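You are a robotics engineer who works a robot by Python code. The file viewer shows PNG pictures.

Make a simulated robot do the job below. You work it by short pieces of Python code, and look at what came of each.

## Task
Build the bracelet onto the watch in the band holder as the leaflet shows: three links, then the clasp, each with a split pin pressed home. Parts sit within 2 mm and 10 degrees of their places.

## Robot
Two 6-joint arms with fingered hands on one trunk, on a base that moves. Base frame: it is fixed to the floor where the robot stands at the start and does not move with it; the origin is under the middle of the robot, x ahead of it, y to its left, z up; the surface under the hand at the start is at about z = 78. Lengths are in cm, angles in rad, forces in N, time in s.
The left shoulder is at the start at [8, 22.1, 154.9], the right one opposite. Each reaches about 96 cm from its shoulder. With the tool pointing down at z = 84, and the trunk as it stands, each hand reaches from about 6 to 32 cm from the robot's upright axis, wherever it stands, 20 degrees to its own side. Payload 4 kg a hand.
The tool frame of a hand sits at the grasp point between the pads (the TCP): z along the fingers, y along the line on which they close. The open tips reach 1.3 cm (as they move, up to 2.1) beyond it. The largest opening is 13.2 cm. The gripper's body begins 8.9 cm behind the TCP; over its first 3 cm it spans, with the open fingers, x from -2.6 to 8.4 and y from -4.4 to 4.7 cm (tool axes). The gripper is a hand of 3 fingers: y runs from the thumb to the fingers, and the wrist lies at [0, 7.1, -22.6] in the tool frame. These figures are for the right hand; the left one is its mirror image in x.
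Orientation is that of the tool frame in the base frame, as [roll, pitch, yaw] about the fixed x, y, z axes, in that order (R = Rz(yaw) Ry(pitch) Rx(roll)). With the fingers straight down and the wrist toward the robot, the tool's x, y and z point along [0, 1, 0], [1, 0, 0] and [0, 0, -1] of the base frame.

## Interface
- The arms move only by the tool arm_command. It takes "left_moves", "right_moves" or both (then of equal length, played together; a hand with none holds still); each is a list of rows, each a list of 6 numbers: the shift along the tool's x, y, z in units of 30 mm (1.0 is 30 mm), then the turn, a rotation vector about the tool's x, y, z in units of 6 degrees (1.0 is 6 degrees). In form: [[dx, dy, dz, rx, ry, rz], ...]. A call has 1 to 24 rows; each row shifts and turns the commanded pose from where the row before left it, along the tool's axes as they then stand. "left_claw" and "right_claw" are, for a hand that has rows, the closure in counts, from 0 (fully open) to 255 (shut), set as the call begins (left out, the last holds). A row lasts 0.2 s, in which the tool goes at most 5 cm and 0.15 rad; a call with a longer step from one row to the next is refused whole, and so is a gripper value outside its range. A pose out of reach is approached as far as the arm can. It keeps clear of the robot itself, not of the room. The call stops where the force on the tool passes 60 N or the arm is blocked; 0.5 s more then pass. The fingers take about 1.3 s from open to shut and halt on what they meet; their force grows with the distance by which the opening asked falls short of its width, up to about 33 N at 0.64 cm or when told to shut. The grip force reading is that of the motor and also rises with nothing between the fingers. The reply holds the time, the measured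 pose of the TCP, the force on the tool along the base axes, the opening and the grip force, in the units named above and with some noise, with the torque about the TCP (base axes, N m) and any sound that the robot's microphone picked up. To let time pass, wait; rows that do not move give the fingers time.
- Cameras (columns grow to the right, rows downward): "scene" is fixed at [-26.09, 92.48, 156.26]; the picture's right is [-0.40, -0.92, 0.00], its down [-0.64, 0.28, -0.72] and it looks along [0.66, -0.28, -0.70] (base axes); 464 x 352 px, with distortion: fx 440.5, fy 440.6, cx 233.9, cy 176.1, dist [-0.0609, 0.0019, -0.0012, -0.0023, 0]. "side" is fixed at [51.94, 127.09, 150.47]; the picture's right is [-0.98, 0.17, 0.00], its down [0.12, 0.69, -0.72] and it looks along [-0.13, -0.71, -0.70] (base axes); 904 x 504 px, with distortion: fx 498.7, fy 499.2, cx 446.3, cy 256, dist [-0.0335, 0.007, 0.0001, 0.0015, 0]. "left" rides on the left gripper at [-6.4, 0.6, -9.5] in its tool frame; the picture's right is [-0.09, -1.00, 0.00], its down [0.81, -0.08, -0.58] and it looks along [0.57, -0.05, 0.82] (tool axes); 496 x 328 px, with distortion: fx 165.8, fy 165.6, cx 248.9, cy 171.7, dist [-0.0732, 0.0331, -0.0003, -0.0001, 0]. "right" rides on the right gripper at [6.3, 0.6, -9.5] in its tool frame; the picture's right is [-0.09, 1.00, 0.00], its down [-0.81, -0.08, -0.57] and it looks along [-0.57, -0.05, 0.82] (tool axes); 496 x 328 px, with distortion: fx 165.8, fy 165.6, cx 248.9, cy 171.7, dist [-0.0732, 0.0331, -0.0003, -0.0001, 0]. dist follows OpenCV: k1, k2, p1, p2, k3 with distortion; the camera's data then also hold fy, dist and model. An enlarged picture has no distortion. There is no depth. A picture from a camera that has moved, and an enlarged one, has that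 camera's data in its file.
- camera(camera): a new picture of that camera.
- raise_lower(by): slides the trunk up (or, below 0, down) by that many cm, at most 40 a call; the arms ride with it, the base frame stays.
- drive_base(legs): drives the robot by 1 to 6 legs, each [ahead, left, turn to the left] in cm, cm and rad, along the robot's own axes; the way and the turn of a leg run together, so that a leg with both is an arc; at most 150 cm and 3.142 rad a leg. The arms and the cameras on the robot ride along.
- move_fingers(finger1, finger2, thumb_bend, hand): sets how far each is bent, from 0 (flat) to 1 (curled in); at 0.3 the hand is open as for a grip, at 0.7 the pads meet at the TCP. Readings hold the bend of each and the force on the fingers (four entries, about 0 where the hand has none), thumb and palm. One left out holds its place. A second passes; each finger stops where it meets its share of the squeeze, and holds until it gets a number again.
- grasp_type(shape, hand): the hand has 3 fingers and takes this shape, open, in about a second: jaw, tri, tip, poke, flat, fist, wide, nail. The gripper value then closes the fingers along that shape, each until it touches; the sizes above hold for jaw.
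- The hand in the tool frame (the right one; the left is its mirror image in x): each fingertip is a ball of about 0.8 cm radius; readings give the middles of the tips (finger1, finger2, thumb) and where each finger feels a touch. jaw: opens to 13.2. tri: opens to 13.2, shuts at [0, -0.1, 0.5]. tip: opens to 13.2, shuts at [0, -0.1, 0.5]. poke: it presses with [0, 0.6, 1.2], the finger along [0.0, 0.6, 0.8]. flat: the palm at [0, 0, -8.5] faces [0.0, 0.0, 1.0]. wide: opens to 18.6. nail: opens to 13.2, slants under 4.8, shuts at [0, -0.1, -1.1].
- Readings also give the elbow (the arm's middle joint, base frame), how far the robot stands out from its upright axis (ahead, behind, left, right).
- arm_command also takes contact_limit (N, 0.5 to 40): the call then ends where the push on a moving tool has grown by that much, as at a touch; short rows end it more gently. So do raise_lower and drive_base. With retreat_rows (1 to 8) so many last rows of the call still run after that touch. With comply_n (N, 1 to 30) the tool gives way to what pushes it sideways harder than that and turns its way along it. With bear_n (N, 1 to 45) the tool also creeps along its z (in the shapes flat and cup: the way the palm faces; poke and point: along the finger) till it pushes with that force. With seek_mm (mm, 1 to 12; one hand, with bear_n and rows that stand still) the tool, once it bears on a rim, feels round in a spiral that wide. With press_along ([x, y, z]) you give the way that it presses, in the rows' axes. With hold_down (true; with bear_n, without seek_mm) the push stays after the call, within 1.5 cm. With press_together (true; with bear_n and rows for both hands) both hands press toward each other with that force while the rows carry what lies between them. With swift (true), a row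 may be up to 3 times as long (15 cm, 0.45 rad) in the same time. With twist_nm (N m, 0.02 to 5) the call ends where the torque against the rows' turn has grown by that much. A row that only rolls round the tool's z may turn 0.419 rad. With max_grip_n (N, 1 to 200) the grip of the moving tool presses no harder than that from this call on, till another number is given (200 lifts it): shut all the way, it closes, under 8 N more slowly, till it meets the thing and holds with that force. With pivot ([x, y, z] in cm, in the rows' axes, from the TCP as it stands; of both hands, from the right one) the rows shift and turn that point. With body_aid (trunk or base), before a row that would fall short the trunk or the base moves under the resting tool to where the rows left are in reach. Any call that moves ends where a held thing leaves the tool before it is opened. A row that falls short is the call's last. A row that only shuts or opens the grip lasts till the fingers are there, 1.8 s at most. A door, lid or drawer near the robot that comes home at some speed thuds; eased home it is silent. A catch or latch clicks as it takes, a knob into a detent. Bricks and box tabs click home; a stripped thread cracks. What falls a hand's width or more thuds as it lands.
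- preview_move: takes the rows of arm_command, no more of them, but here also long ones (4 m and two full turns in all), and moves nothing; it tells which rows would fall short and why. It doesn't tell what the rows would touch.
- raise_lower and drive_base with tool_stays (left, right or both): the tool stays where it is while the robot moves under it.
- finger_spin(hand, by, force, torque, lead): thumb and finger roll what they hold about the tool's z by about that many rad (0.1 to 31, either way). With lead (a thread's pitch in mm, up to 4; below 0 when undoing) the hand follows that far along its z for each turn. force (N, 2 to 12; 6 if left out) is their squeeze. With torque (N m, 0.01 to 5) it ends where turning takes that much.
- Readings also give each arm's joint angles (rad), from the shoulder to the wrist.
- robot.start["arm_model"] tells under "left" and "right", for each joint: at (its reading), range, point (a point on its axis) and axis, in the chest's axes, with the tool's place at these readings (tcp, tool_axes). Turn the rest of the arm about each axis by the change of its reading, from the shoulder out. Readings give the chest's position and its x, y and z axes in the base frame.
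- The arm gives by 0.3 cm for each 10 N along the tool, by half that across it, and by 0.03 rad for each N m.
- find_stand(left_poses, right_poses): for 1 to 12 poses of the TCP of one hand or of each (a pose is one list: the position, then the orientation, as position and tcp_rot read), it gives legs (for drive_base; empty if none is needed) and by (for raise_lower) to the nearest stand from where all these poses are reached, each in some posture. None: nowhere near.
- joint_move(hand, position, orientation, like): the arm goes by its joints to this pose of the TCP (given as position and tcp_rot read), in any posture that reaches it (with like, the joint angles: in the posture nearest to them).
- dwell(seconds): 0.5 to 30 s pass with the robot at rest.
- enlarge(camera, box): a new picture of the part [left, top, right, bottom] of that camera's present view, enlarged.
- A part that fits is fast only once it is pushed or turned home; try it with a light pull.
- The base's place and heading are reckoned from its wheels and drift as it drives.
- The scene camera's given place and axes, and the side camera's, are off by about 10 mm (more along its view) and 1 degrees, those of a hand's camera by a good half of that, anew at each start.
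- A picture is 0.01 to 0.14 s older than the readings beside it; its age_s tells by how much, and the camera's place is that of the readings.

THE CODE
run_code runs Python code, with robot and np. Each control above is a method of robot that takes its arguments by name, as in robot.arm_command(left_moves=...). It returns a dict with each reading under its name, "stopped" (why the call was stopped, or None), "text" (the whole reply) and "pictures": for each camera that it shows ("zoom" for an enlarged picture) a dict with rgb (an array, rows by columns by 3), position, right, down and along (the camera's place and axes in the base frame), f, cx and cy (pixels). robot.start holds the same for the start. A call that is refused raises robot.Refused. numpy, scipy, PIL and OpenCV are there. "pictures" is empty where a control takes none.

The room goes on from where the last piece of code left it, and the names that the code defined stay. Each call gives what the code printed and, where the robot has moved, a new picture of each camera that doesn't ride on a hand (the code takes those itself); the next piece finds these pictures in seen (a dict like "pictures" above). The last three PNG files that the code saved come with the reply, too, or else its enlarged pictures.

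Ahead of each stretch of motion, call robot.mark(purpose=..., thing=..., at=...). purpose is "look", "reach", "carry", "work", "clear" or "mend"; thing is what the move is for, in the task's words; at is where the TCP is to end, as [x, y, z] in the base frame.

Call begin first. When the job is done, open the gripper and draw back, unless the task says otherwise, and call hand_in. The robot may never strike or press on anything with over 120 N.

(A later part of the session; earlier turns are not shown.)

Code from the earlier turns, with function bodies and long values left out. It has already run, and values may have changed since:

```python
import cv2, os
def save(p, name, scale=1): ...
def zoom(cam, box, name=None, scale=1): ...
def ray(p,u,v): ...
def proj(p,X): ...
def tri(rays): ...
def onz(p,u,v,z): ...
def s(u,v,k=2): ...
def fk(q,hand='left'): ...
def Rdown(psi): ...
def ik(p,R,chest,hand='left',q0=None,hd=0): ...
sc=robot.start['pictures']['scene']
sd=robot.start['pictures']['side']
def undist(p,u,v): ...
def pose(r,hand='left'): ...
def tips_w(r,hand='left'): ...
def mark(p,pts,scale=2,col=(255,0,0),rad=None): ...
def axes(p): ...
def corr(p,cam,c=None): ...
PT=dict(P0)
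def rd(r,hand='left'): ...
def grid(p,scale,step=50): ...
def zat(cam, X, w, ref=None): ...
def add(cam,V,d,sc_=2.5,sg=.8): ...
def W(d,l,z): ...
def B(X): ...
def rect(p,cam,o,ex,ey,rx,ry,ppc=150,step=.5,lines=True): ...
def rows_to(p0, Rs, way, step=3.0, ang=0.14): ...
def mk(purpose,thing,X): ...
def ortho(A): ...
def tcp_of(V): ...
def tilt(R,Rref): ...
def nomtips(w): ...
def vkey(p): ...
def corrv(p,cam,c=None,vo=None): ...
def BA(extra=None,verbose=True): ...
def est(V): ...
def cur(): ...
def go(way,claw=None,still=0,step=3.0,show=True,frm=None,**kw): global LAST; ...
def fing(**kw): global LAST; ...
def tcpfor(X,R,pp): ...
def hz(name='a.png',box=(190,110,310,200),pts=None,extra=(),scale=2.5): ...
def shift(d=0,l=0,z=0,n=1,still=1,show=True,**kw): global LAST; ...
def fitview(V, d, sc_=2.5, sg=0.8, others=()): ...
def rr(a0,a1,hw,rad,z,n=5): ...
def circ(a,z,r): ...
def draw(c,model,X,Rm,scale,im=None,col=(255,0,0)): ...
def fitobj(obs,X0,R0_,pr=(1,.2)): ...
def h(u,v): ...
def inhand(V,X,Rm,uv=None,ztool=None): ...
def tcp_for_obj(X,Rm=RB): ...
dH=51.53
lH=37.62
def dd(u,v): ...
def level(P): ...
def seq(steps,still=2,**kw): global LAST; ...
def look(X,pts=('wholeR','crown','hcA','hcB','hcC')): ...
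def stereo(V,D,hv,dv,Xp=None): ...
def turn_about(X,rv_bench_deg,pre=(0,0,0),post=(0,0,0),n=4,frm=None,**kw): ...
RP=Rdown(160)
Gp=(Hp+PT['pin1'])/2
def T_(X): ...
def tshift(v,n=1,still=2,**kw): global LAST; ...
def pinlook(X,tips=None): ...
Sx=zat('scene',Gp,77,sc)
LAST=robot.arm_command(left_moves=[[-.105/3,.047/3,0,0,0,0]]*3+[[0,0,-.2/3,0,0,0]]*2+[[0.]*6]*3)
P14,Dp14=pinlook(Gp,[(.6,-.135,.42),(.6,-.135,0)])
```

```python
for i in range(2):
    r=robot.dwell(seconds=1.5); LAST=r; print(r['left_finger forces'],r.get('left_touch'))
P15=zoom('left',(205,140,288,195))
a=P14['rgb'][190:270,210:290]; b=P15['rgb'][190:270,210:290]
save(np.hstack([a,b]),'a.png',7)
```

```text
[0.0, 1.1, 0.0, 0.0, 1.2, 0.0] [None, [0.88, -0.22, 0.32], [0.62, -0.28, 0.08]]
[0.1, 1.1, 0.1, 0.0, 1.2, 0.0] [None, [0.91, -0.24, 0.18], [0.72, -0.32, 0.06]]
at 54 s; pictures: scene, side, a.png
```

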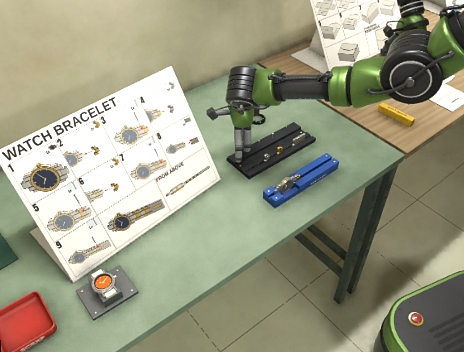

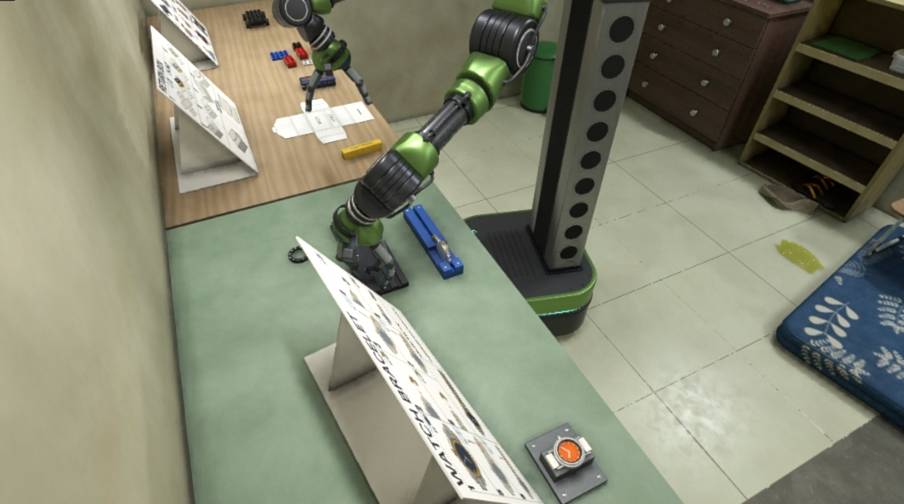

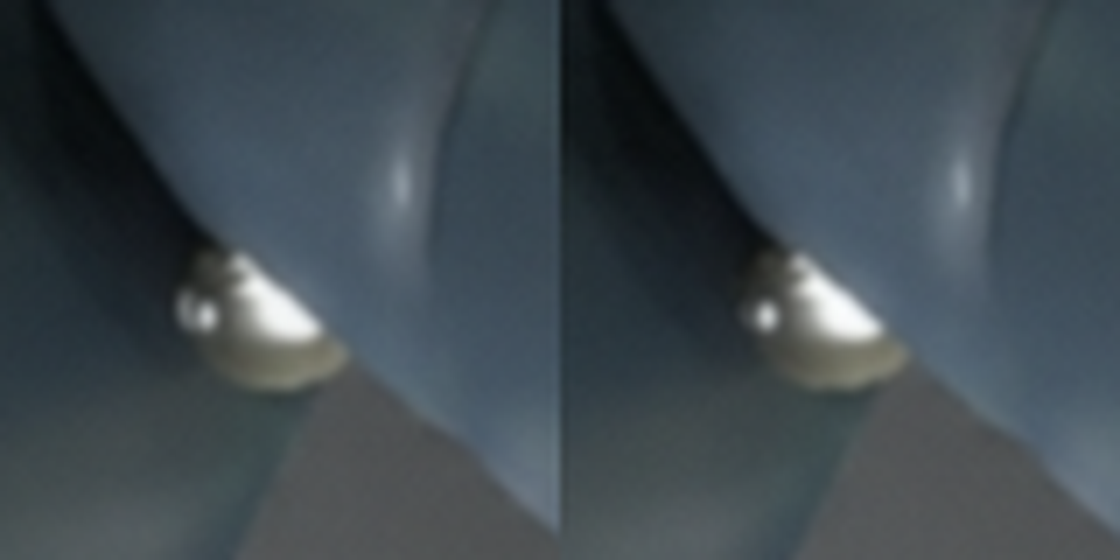

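```python
p_,R_=cur(); tipT=np.array([.8,-.24,2.25])
H1=W(51.61,37.64,82.2); Th=H1+[0,0,.6]-RP@tipT; print(B(Th))
mk('carry','first pin',Th)
go([(p_+[0,0,1.2],R_,3),(p_+W(-2,-.4,3.2),RP,2),(Th+W(3,0,.7),RP,5),(Th+W(.6,0,.45),RP,2),(Th,RP,2)],still=2); print(LAST.get('left_touch'))
Q1,E1=look(W(dH,lH,82.5)); Q1b=hz('b.png',box=(120,40,290,160),pts=[PT[k] for k in ('wholeL','hs1','hs2','hcD','hcE','crown','hcA')])
```

```text
[51.87986452 38.43042592 85.05      ]
t 57.1 stop None bench [51.85 38.4  85.02] rot [3.139, 0.0, -1.926] F [0.4, 0.4, 0.2] w 3.45 g 1.3
  tips [[-1.15, 4.09, 0.5], [1.17, 0.45, 0.39], [-0.01, -0.68, 0.18]] ff [0.1, 1.1, 0.0, 0.0, 1.0, 0.0] q [0.899, 0.045, 0.0, 1.585, 0.665, -1.415, 1.854]
[None, [0.92, -0.18, 0.22], [0.6, -0.32, 0.25]]
at 57 s; pictures: scene, side, a.png, c.png, b.png
```

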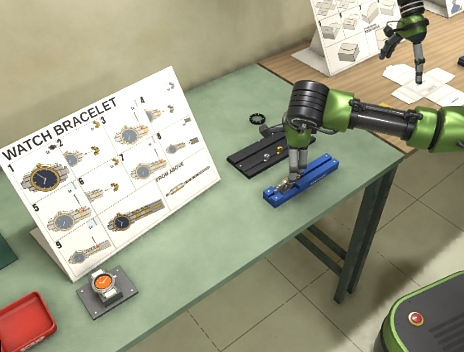

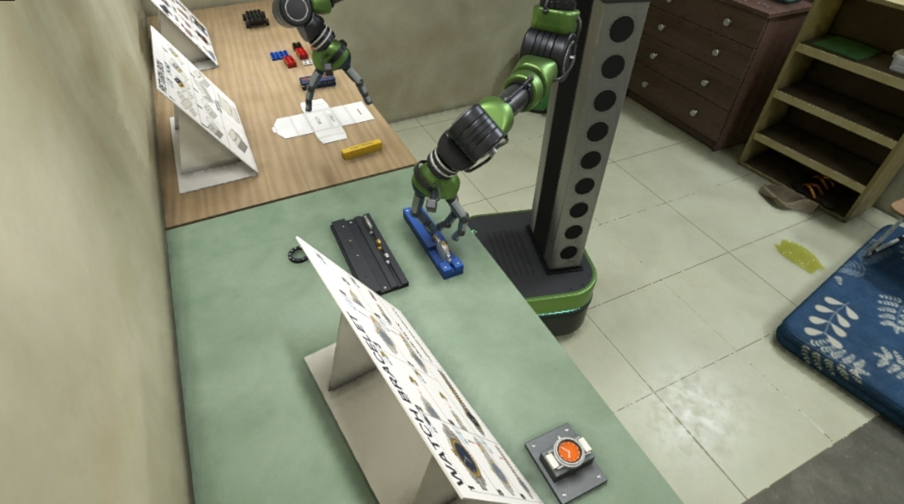

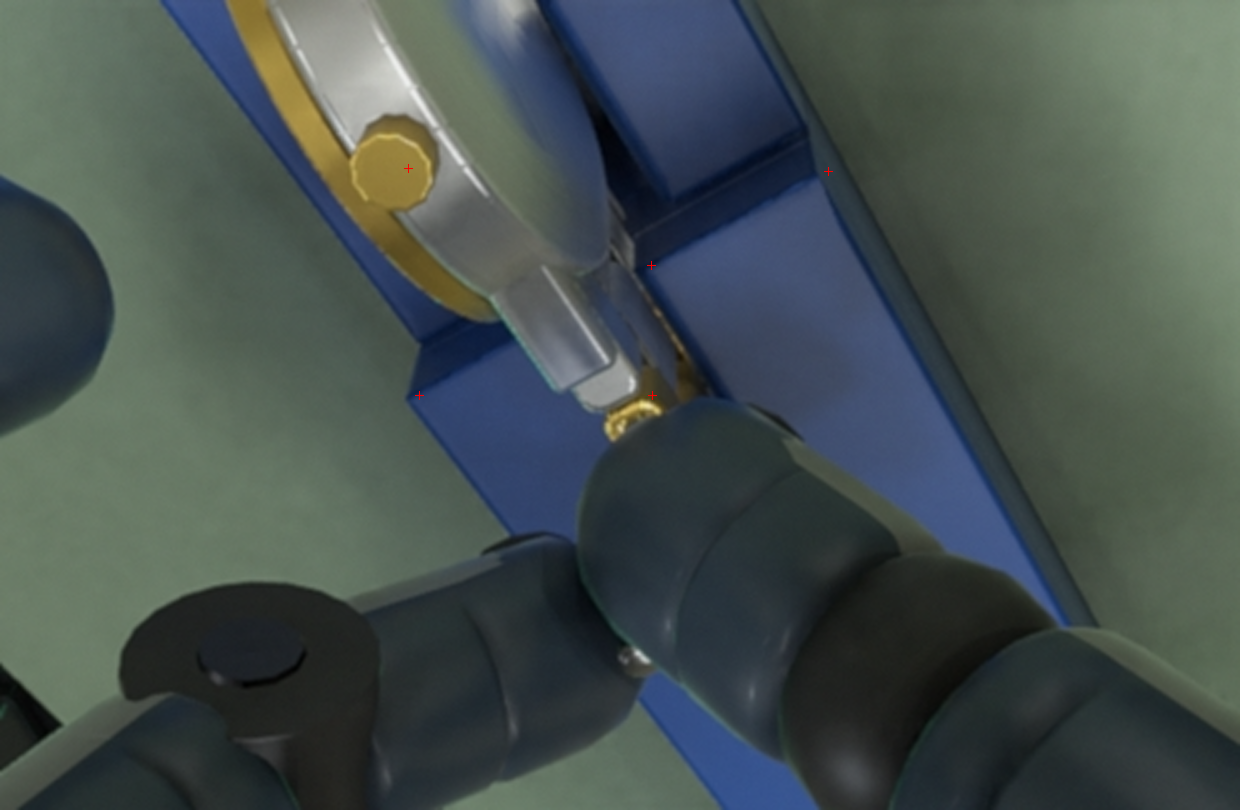

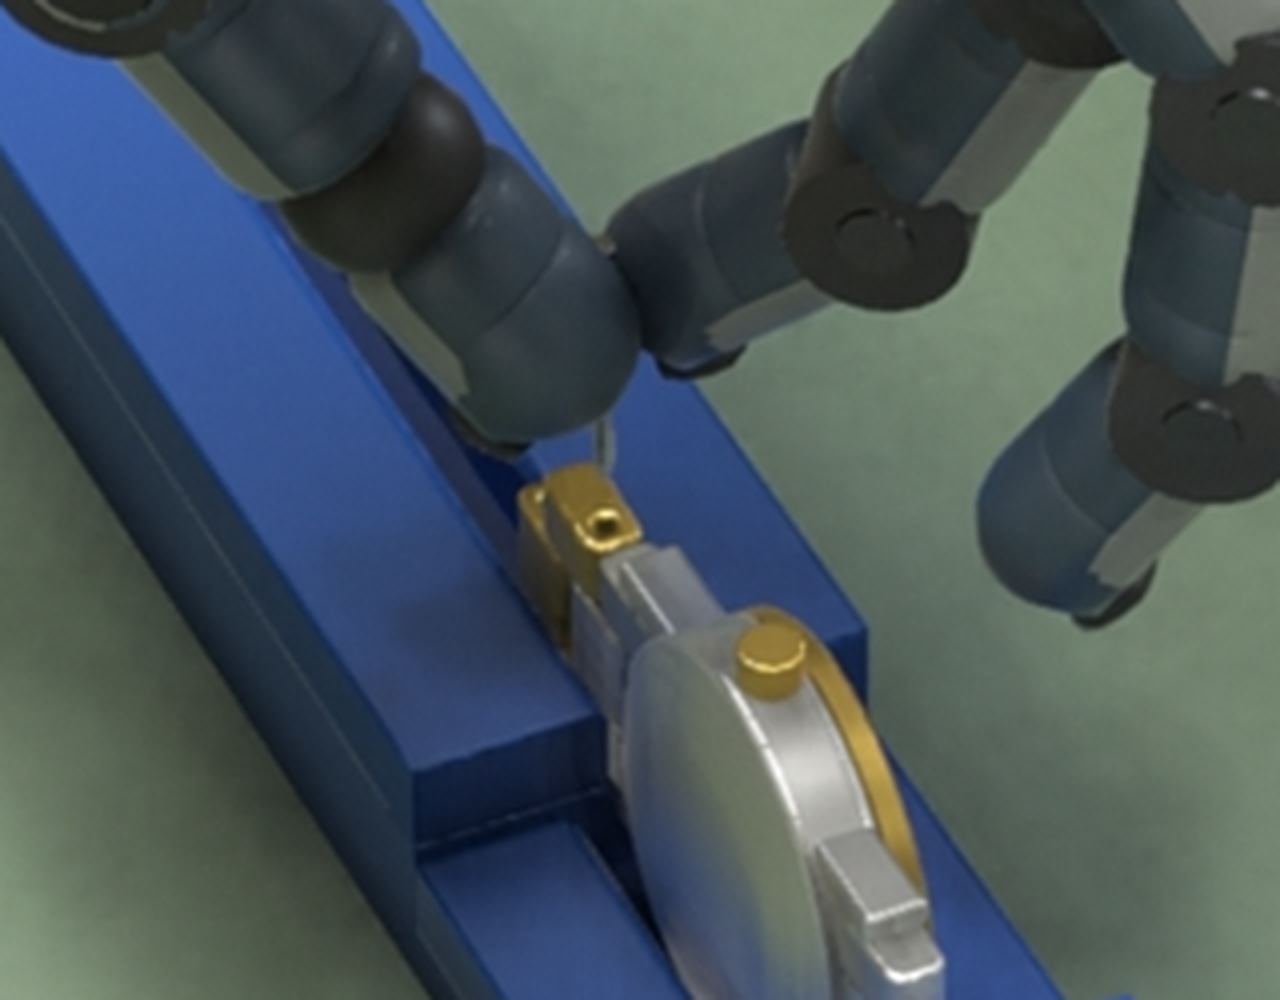

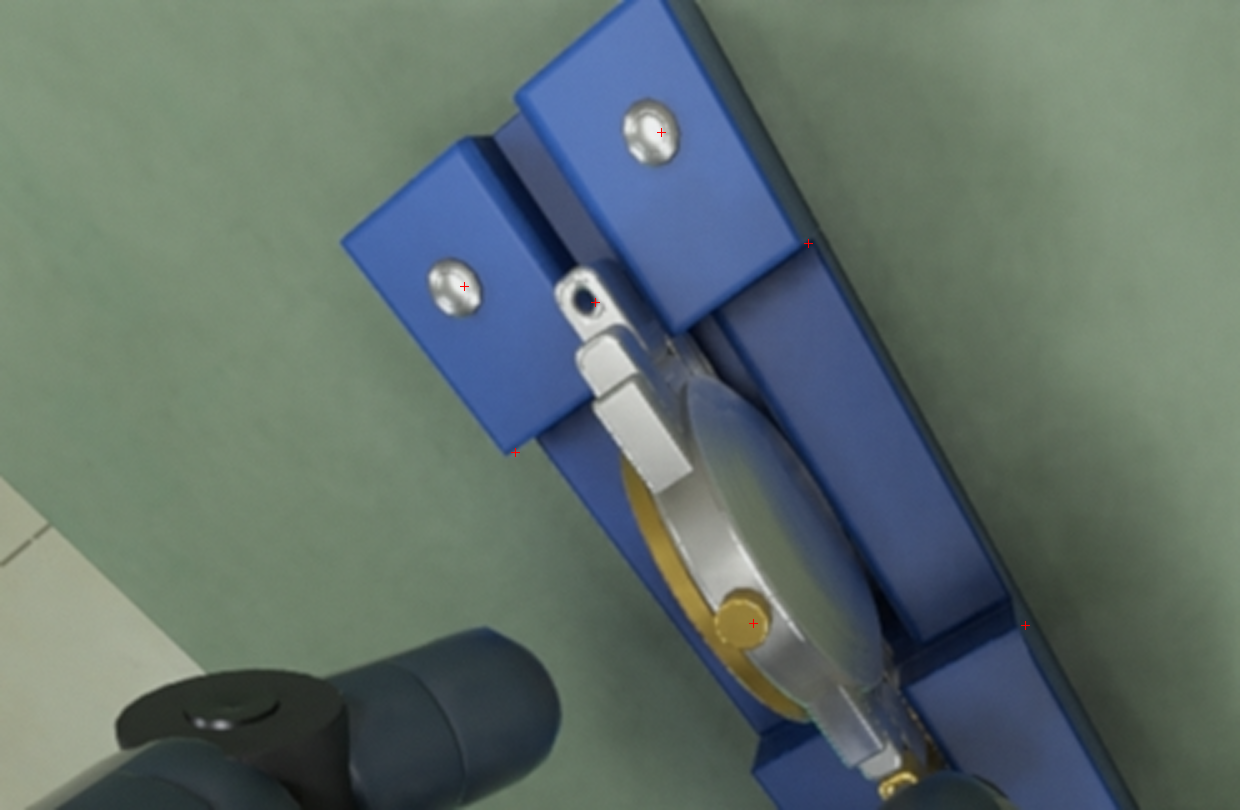

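```python
fitview(Q1,{'crown':(392,171),'hcA':(817,177),'hcB':(641,272),'hcC':(408,399)},others=[(Q1b,{'hs1':(652,132),'hs2':(455,287),'wholeL':(584,301),'hcD':(799,245),'hcE':(506,455)})])
p_,R_=est(Q1); print('tcp',B(p_).round(2),tilt(R_,RP))
SQ=zat('scene',W(dH,lH,83),77,sc); e1=corr(E1,'side'); sq=corr(SQ,'scene'); cq=corrv(Q1,'left')
def crop(c,X,w,k,pts=(),gain=1):
    u=proj(c,X); x0=int(u[0]-w/2); y0=int(u[1]-w/2); q=dict(c); q['rgb']=np.clip(c['rgb'][y0:y0+w,x0:x0+w].astype(float)*gain,0,255).astype(np.uint8); q['cx']=c['cx']-x0; q['cy']=c['cy']-y0
    return q,mark(q,list(pts),k)
hdX,e=tri([ray(cq,*h(638,660)),ray(e1,*dd(600,243))]); print('head',B(hdX).round(2),e,T_(hdX))
Xc=W(dH,lH,83.4)
qa,ia=crop(e1,Xc,100,8,gain=1.5); qb,ib=crop(sq,Xc,100,8,gain=1.5)
save(np.hstack([ia,ib]),'a.png')
print(((proj(qb,p_+R_@tipT)+.5)*8).round(0),((proj(qb,H1)+.5)*8).round(0),((proj(qa,p_+R_@tipT)+.5)*8).round(0),((proj(qa,H1)+.5)*8).round(0))
```

```text
view off [ 0.071 -0.053 -0.071] res [ 0.6  0.6  0.2 -0.7 -0.3 -0.9 -0.3  0.3 -0.1  0.2 -0.4  0.1  0.4  1.
  0.  -0.3 -0.1 -0.5]
tcp [51.9  38.49 85.1 ] [ 0.05  0.1  -0.2 ]
head [51.67 37.69 85.42] [0.01549058574207816, 0.015490585742061915] [ 0.78  -0.274 -0.318]
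[373. 485.] [371. 575.] [394. 520.] [392. 625.]
at 57 s; pictures: a.png
```

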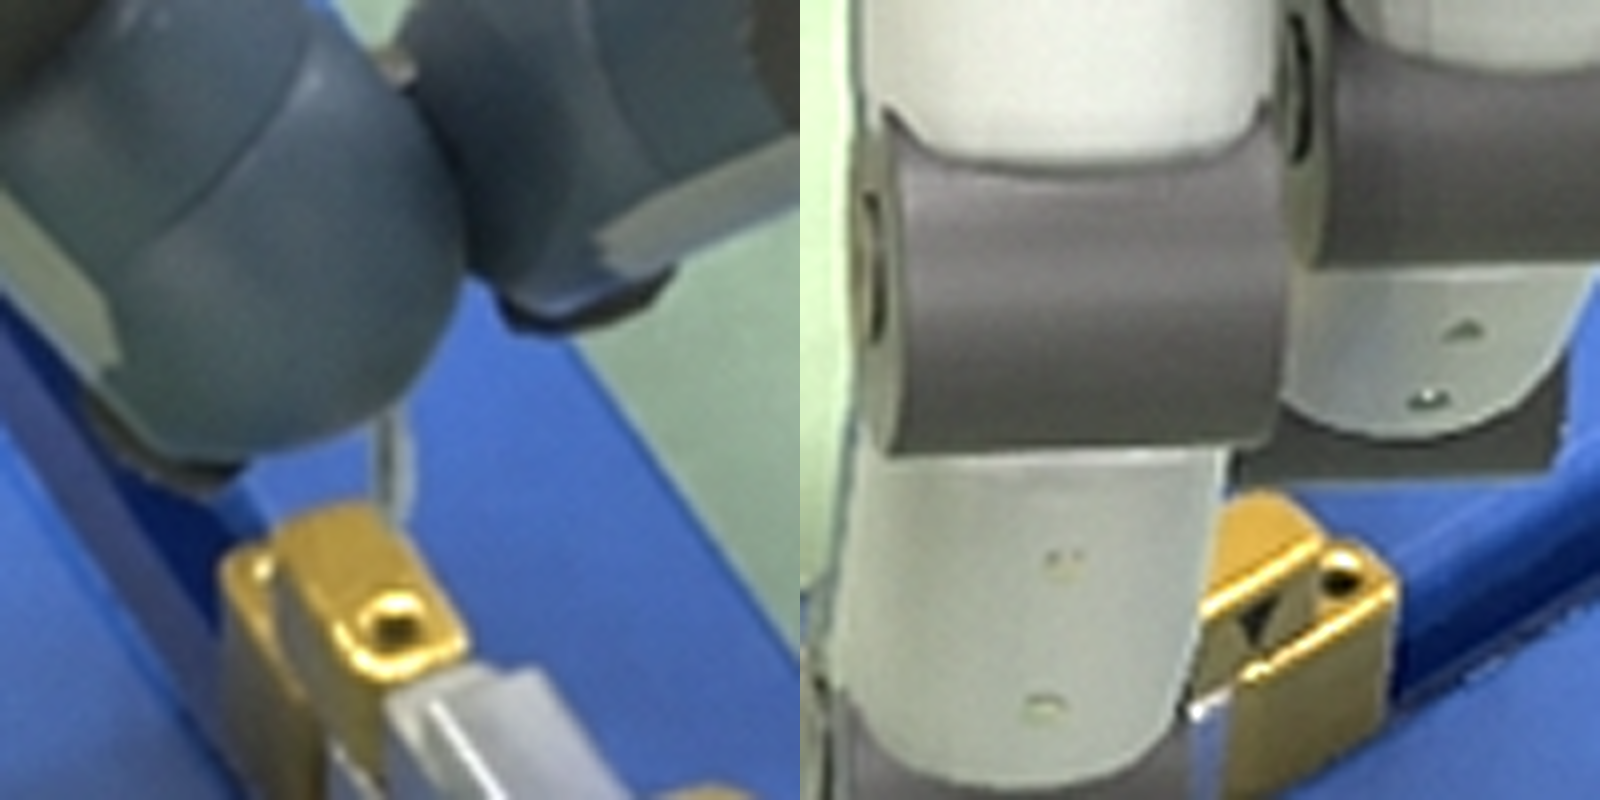

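```python
La=zoom('scene',[95,95,172,154]); save(La['rgb'][60:300,150:390],'a.png',4)
Lb=zoom('scene',[30,180,107,239]); save(Lb['rgb'][40:280,170:410],'b.png',4)
Lc=zoom('scene',[110,130,187,189]); save(Lc['rgb'][100:340,150:390],'c.png',4)
```

```text
at 57 s; pictures: a.png, b.png, c.png
```

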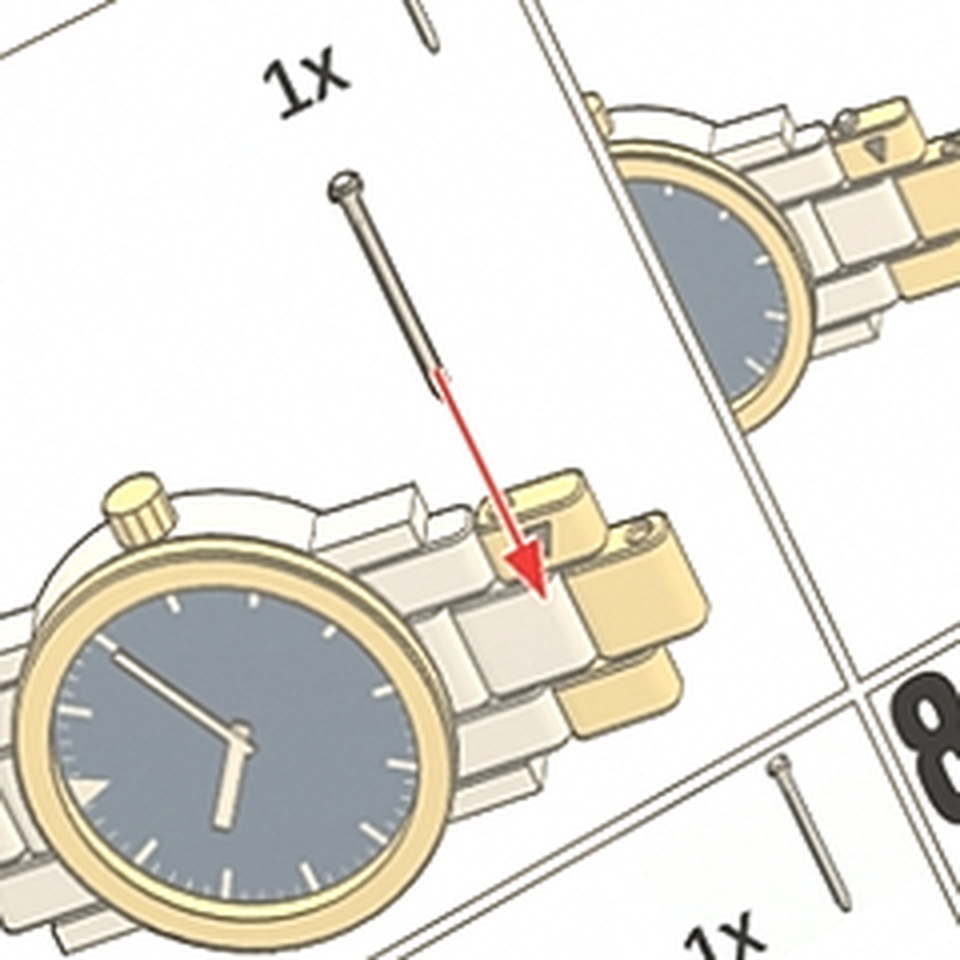

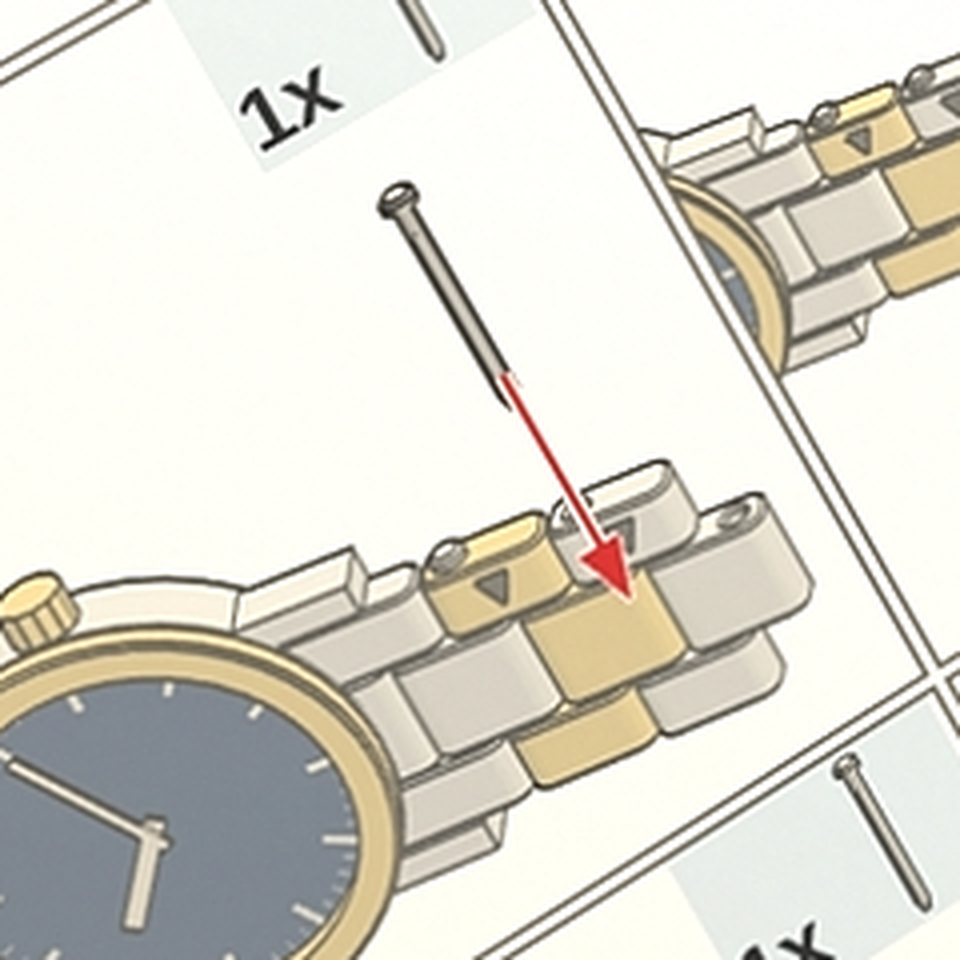

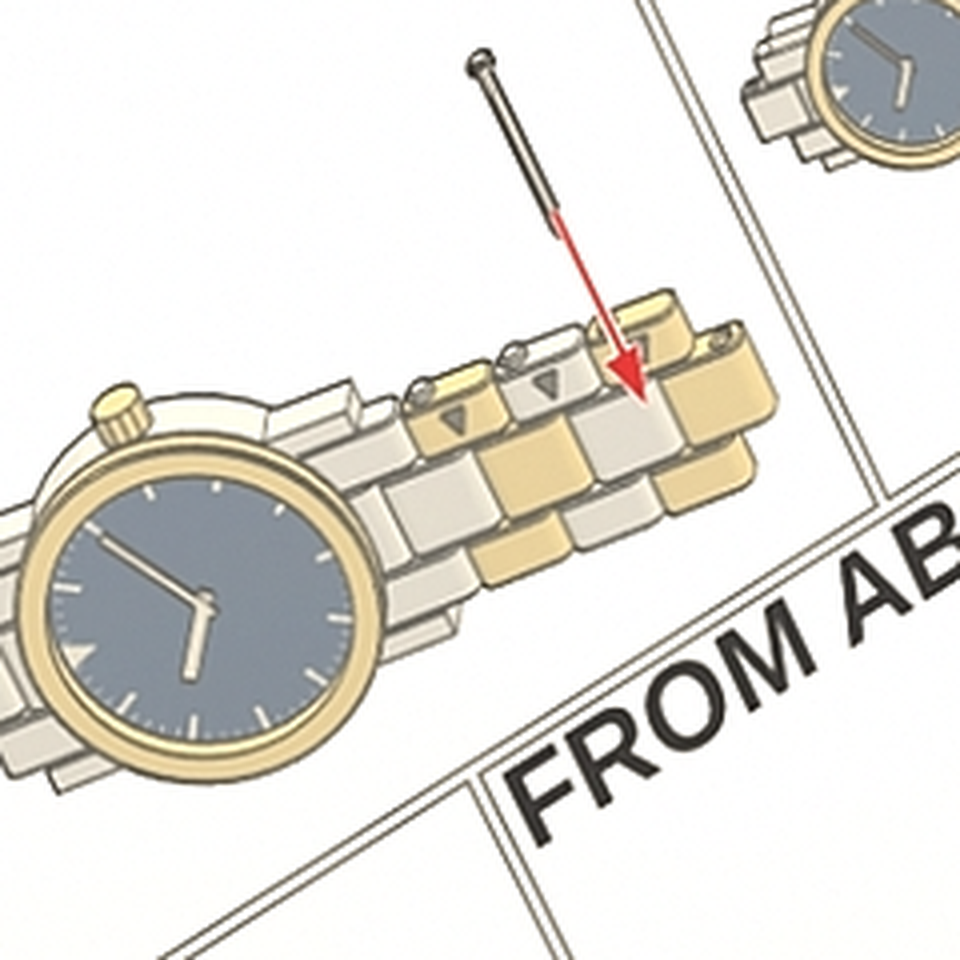

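```python
def s8(u,v): return np.array(s(u,v,8))
tipW=onz(qa,*s8(397,527),(p_+R_@np.array([.7,-.2,2.2]))[2]); holeW=onz(qa,*s8(394,624),82.2)
print('tip',B(tipW).round(2),T_(tipW),'hole',B(holeW).round(2)); tipT=T_(tipW)
e=B(holeW+[0,0,.17]-tipW); print(e)
seq([(e[0],e[1],e[2],3)],still=2,contact_limit=2)
def sidecrop(X,name='c.png',w=100,k=8,gain=1.5,pts=()):
    D=corr(zat('side',X,150,sd),'side'); q,im=crop(D,X,w,k,pts,gain); save(im,name); return q
Q2=hz('a.png',box=(190,115,300,195),pts=[PT[k] for k in ('crown','hcA','hcB','hcC')])
q2=sidecrop(W(dH,lH,83))
```

```text
tip [51.65 37.8  82.9 ] [ 0.701 -0.203  2.2  ] hole [51.6  37.64 82.2 ]
[-0.05486402 -0.15649499 -0.530236  ]
t 58.3 stop None bench [51.92 38.35 84.63] rot [3.139, 0.0, -1.926] F [0.0, -0.2, 0.6] w 3.45 g 1.7
  tips [[-1.15, 4.09, 0.5], [1.17, 0.45, 0.39], [-0.01, -0.68, 0.18]] ff [0.0, 1.2, 0.1, 0.0, 1.1, 0.0] q [0.897, 0.045, 0.0, 1.569, 0.667, -1.401, 1.847]
  meanF bench [-0.07 -0.22 -0.07]
   [None, [0.91, -0.18, 0.12], [0.68, -0.26, 0.15]] []
at 58 s; pictures: scene, side, a.png, c.png
```

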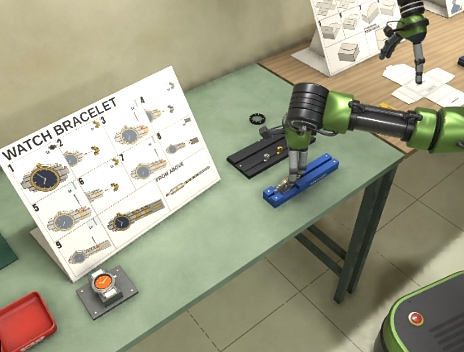

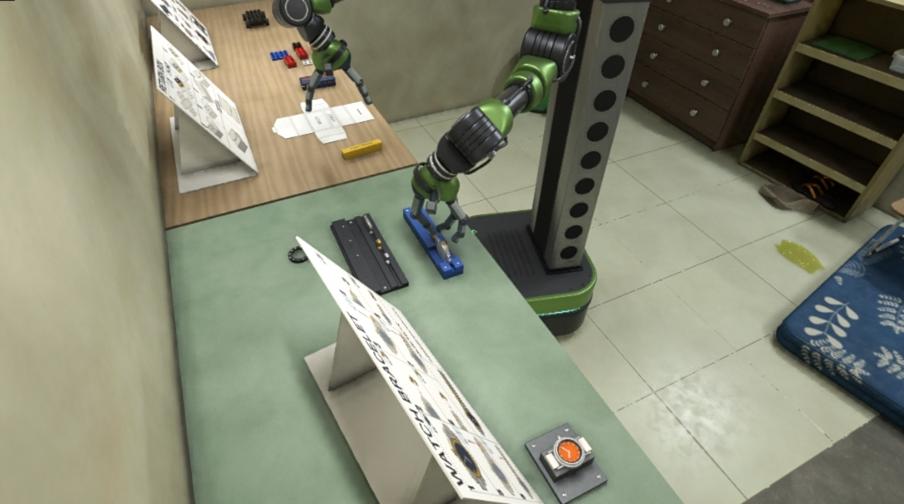

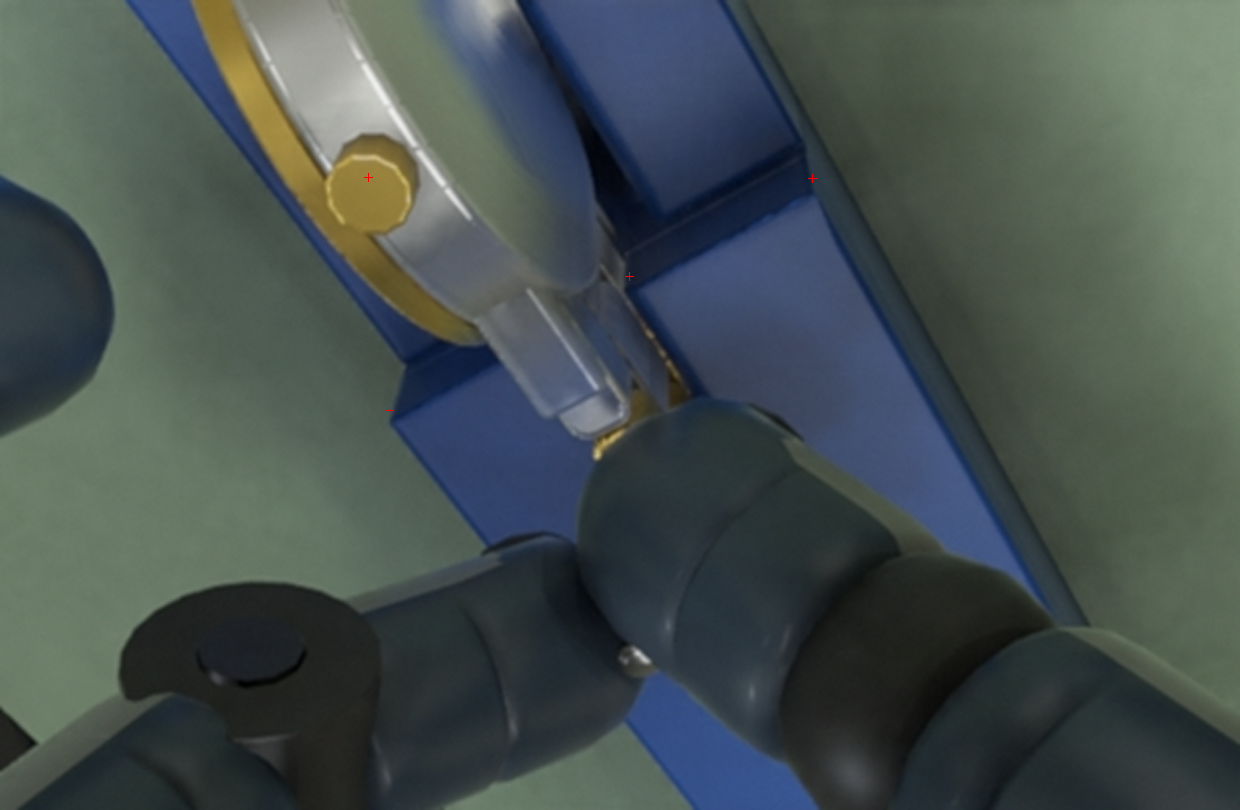

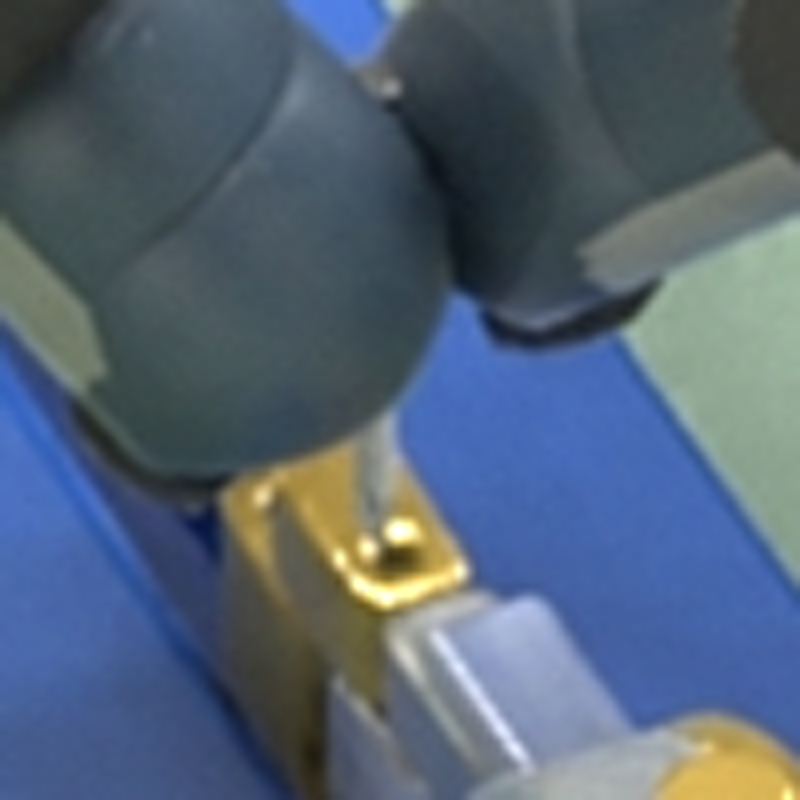

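```python
Q2b=hz('b.png',box=(120,40,290,160),pts=[PT[k] for k in ('wholeL','hs1','hs2','hcD','hcE','crown','hcA')])
def blob(V,X,rad=.3,thr=None):
    # centre of a bright screw head / pin head near the predicted place
    c=corrv(V,'left'); u=proj(c,X); rp=c['f']*rad/((X-c['position'])@c['along']); w=int(rp*1.6+8)
    x0,y0=int(u[0])-w,int(u[1])-w
    if x0<0 or y0<0 or x0+2*w>V['rgb'].shape[1] or y0+2*w>V['rgb'].shape[0]: return None
    a=V['rgb'][y0:y0+2*w,x0:x0+2*w,0].astype(float); bg=np.median(a); m=(a>bg+(thr or 22)).astype(np.uint8)
    n,lab,st,cen=cv2.connectedComponentsWithStats(m)
    if n<2: return None
    i=1+np.argmax(st[1:,4]); hull=cv2.convexHull(cv2.findNonZero((lab==i).astype(np.uint8))); M=cv2.moments(hull)
    if M['m00']<3: return None
    return ((x0+M['m10']/M['m00']+.5)*2.5-.5,(y0+M['m01']/M['m00']+.5)*2.5-.5)
print([ (k,np.round(blob(Q1b,PT[k]))) for k in ('hs1','hs2')],[ (k,np.round(blob(Q2b,PT[k]))) for k in ('hs1','hs2')])
fitview(Q2,{'crown':(369,194),'hcA':(814,191),'hcB':(632,288),'hcC':(391,421)},others=[(Q2b,{k:blob(Q2b,PT[k]) for k in ('hs1','hs2')})])
p_,R_=est(Q2); print('tcp',B(p_).round(2),'tip by hand',B(p_+R_@tipT).round(2))
tipW=onz(q2,*s8(376,540),(p_+R_@tipT)[2]); holeW=onz(q2,*s8(392,552),82.2); print('tip by side',B(tipW).round(2),'hole',B(holeW).round(2))
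```

```text
[('hs1', array([649., 134.])), ('hs2', array([453., 288.]))] [('hs1', array([630., 127.])), ('hs2', array([427., 288.]))]
view off [ 0.048  0.082 -0.028] res [ 0.3 -0.2 -0.4  0.1 -0.6  0.2  0.2  0.3  0.4 -0.5  0.1 -0.1]
tcp [51.94 38.39 84.58] tip by hand [51.68 37.71 82.38]
tip by side [51.72 37.72 82.38] hole [51.6  37.63 82.2 ]
at 58 s; pictures: b.png
```

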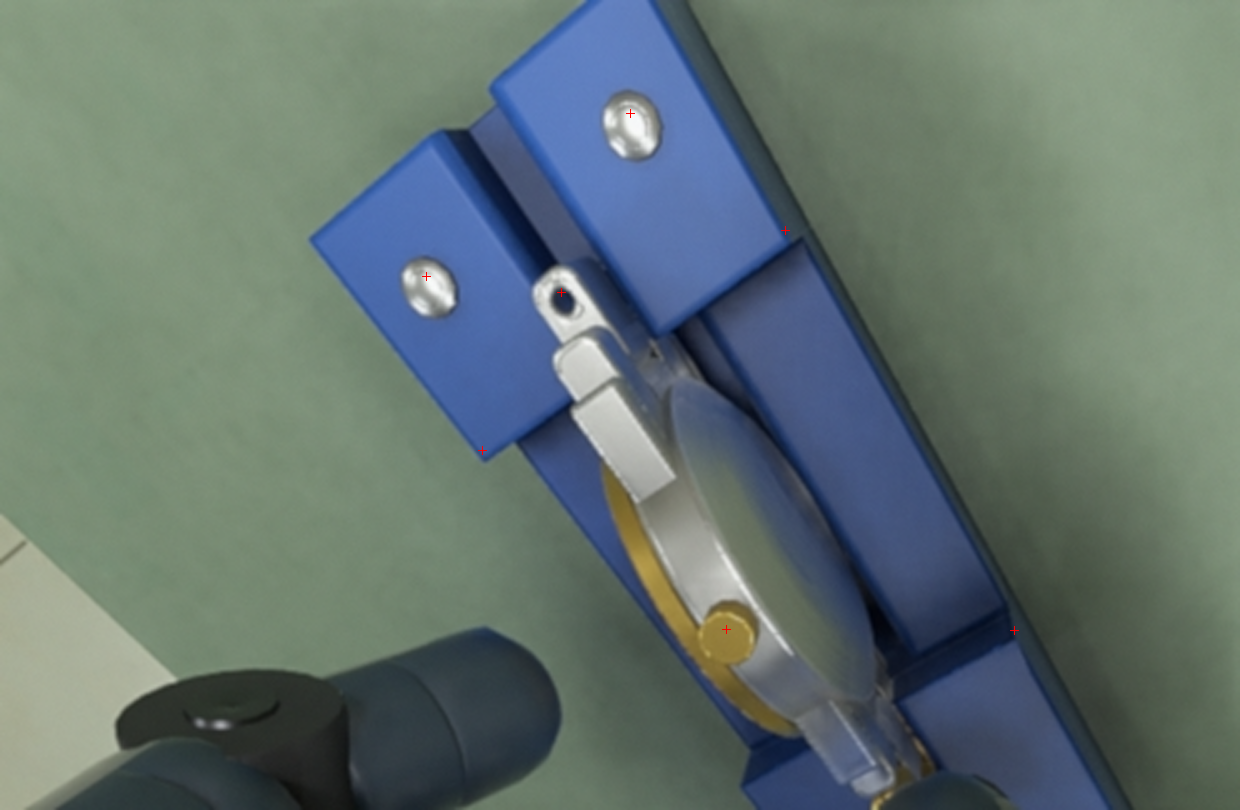

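```python
def autofit(box=(120,40,290,160)):
    U=zoom('left',box); d={k:blob(U,PT[k]) for k in ('hs1','hs2')}; d={k:v for k,v in d.items() if v is not None}
    return U,d
seq([(-.10,-.08,-.04,2)],still=2)
Q3=hz('a.png',box=(190,115,300,195),pts=[PT[k] for k in ('crown','hcA','hcB','hcC')]); Q3b,dq=autofit()
q3=sidecrop(W(dH,lH,83))
```

```text
t 59.2 stop None bench [51.7  38.3  84.55] rot [3.139, 0.0, -1.926] F [0.2, -0.1, -1.1] w 3.45 g 1.2
  tips [[-1.15, 4.09, 0.5], [1.17, 0.45, 0.39], [-0.01, -0.68, 0.18]] ff [0.1, 1.0, 0.0, 0.0, 1.2, 0.1] q [0.897, 0.04, 0.0, 1.574, 0.667, -1.401, 1.847]
  meanF bench [-0.24  0.27 -0.05]
   [None, [0.88, -0.23, 0.18], [0.77, -0.31, 0.22]] []
at 59 s; pictures: scene, side, a.png, c.png
```

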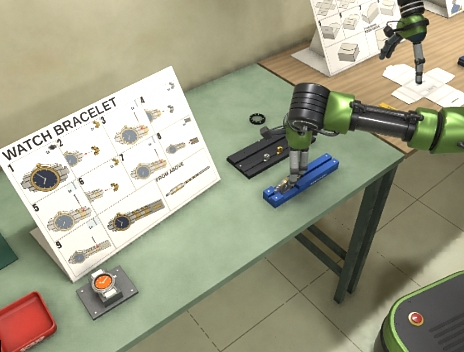

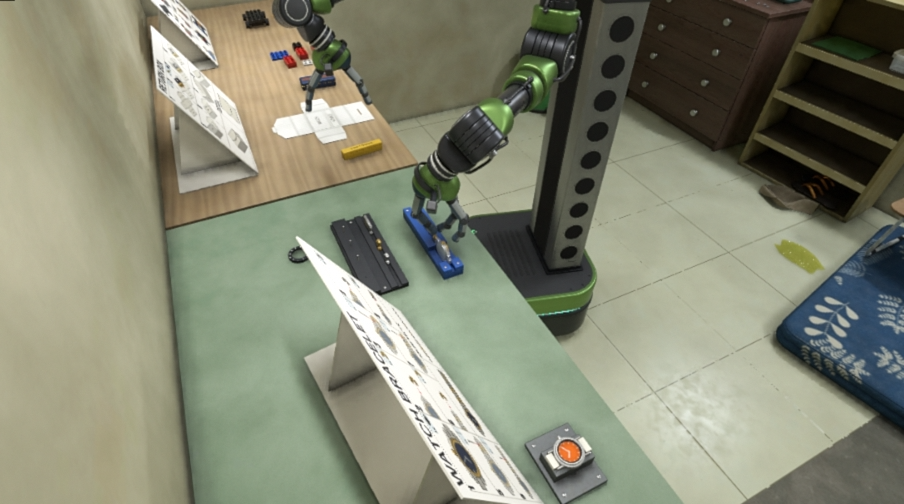

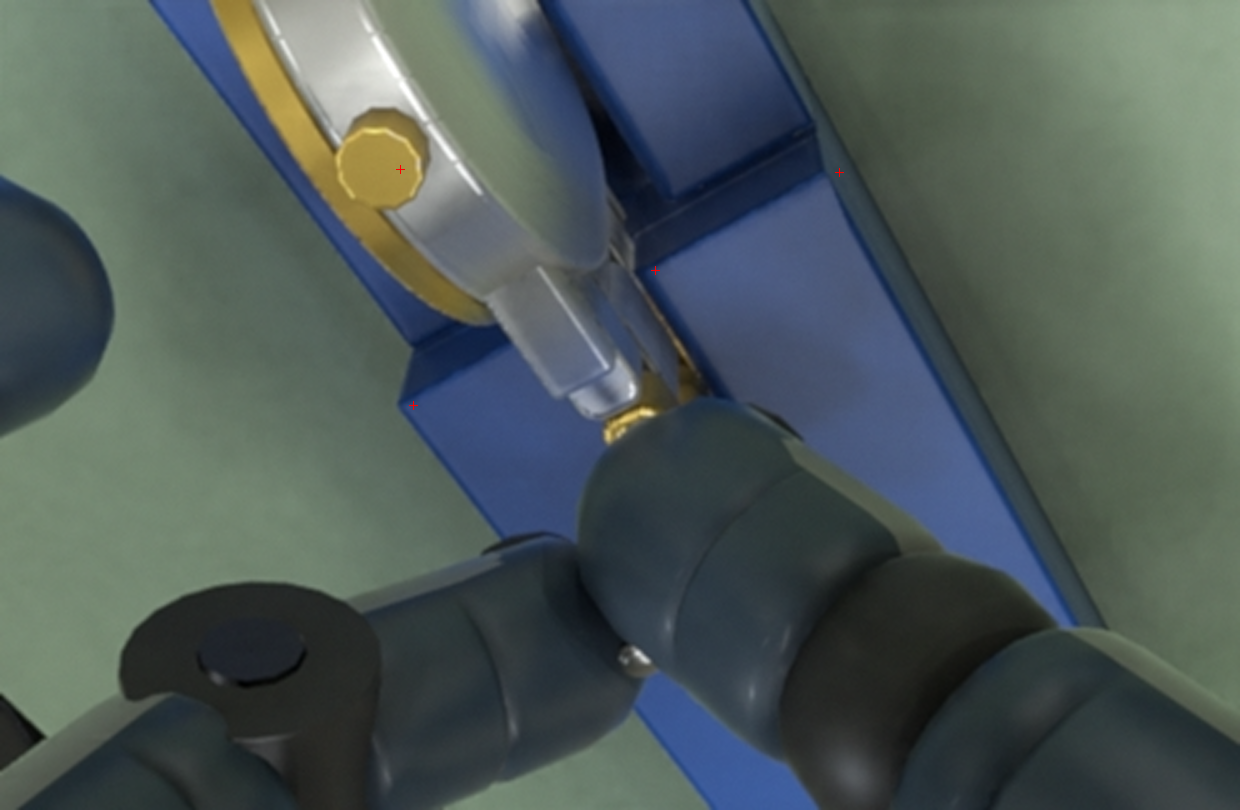

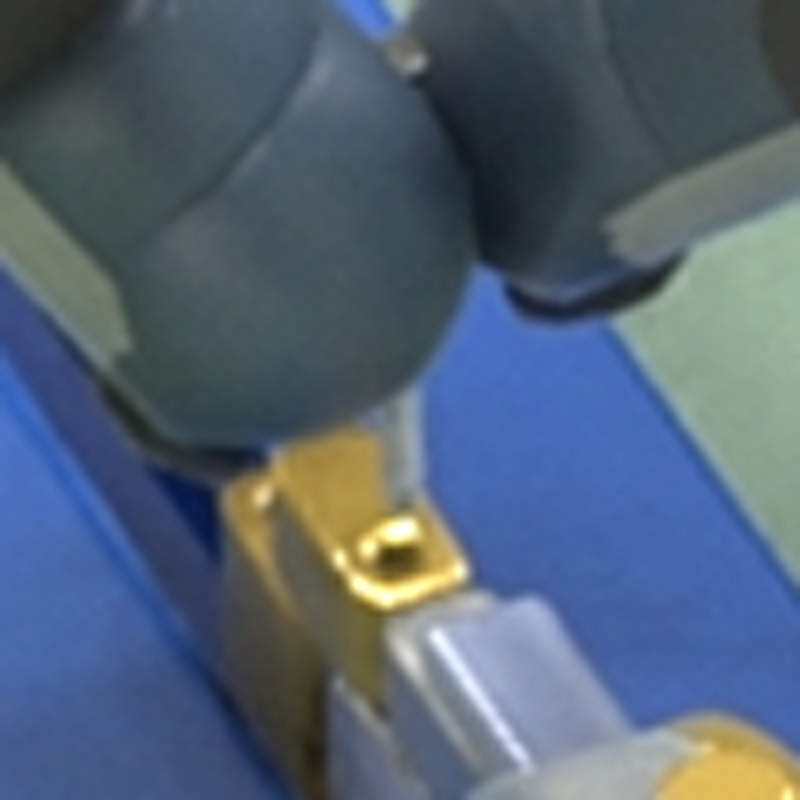

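```python
fitview(Q3,{'crown':(379,168),'hcA':(826,173),'hcB':(642,272),'hcC':(400,404)},others=[(Q3b,dq)])
p_,R_=est(Q3); print('tcp',B(p_).round(2),'tip by hand',B(p_+R_@tipT).round(2))
tipW=onz(q3,*s8(402,513),(p_+R_@tipT)[2]); holeW=onz(q3,*s8(392,552),82.2); print('tip by side',B(tipW).round(2),'hole',B(holeW).round(2))
```

```text
view off [ 0.091 -0.075 -0.049] res [ 0.6  0.3 -0.3 -0.4 -0.5 -0.6 -0.3  0.7  0.6 -0.3  0.2  0.1]
tcp [51.77 38.29 84.57] tip by hand [51.52 37.6  82.37]
tip by side [51.54 37.6  82.37] hole [51.6  37.63 82.2 ]
at 59 s; pictures: none, as the robot has not moved
```

```python
mk('work','first pin',p_+[0,0,-1.1])
seq([(.02,0,-.4,4)],still=3,contact_limit=2)
Q4=hz('a.png',box=(190,115,300,195),pts=[PT[k] for k in ('crown','hcA','hcB','hcC')]); Q4b,dq=autofit()
q4=sidecrop(W(dH,lH,83))
```

```text
t 60.8 stop None bench [51.68 38.39 84.22] rot [3.139, 0.0, -1.926] F [0.3, 0.0, 0.0] w 3.45 g 1.3
  tips [[-1.15, 4.09, 0.5], [1.17, 0.45, 0.39], [-0.01, -0.68, 0.18]] ff [0.1, 1.1, 0.0, 0.0, 1.0, 0.0] q [0.897, 0.042, 0.0, 1.564, 0.668, -1.395, 1.84]
  meanF bench [-0.13 -0.19 -0.02]
   [None, [0.93, -0.21, 0.19], [0.73, -0.27, 0.19]] []
at 61 s; pictures: scene, side, a.png, c.png
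```

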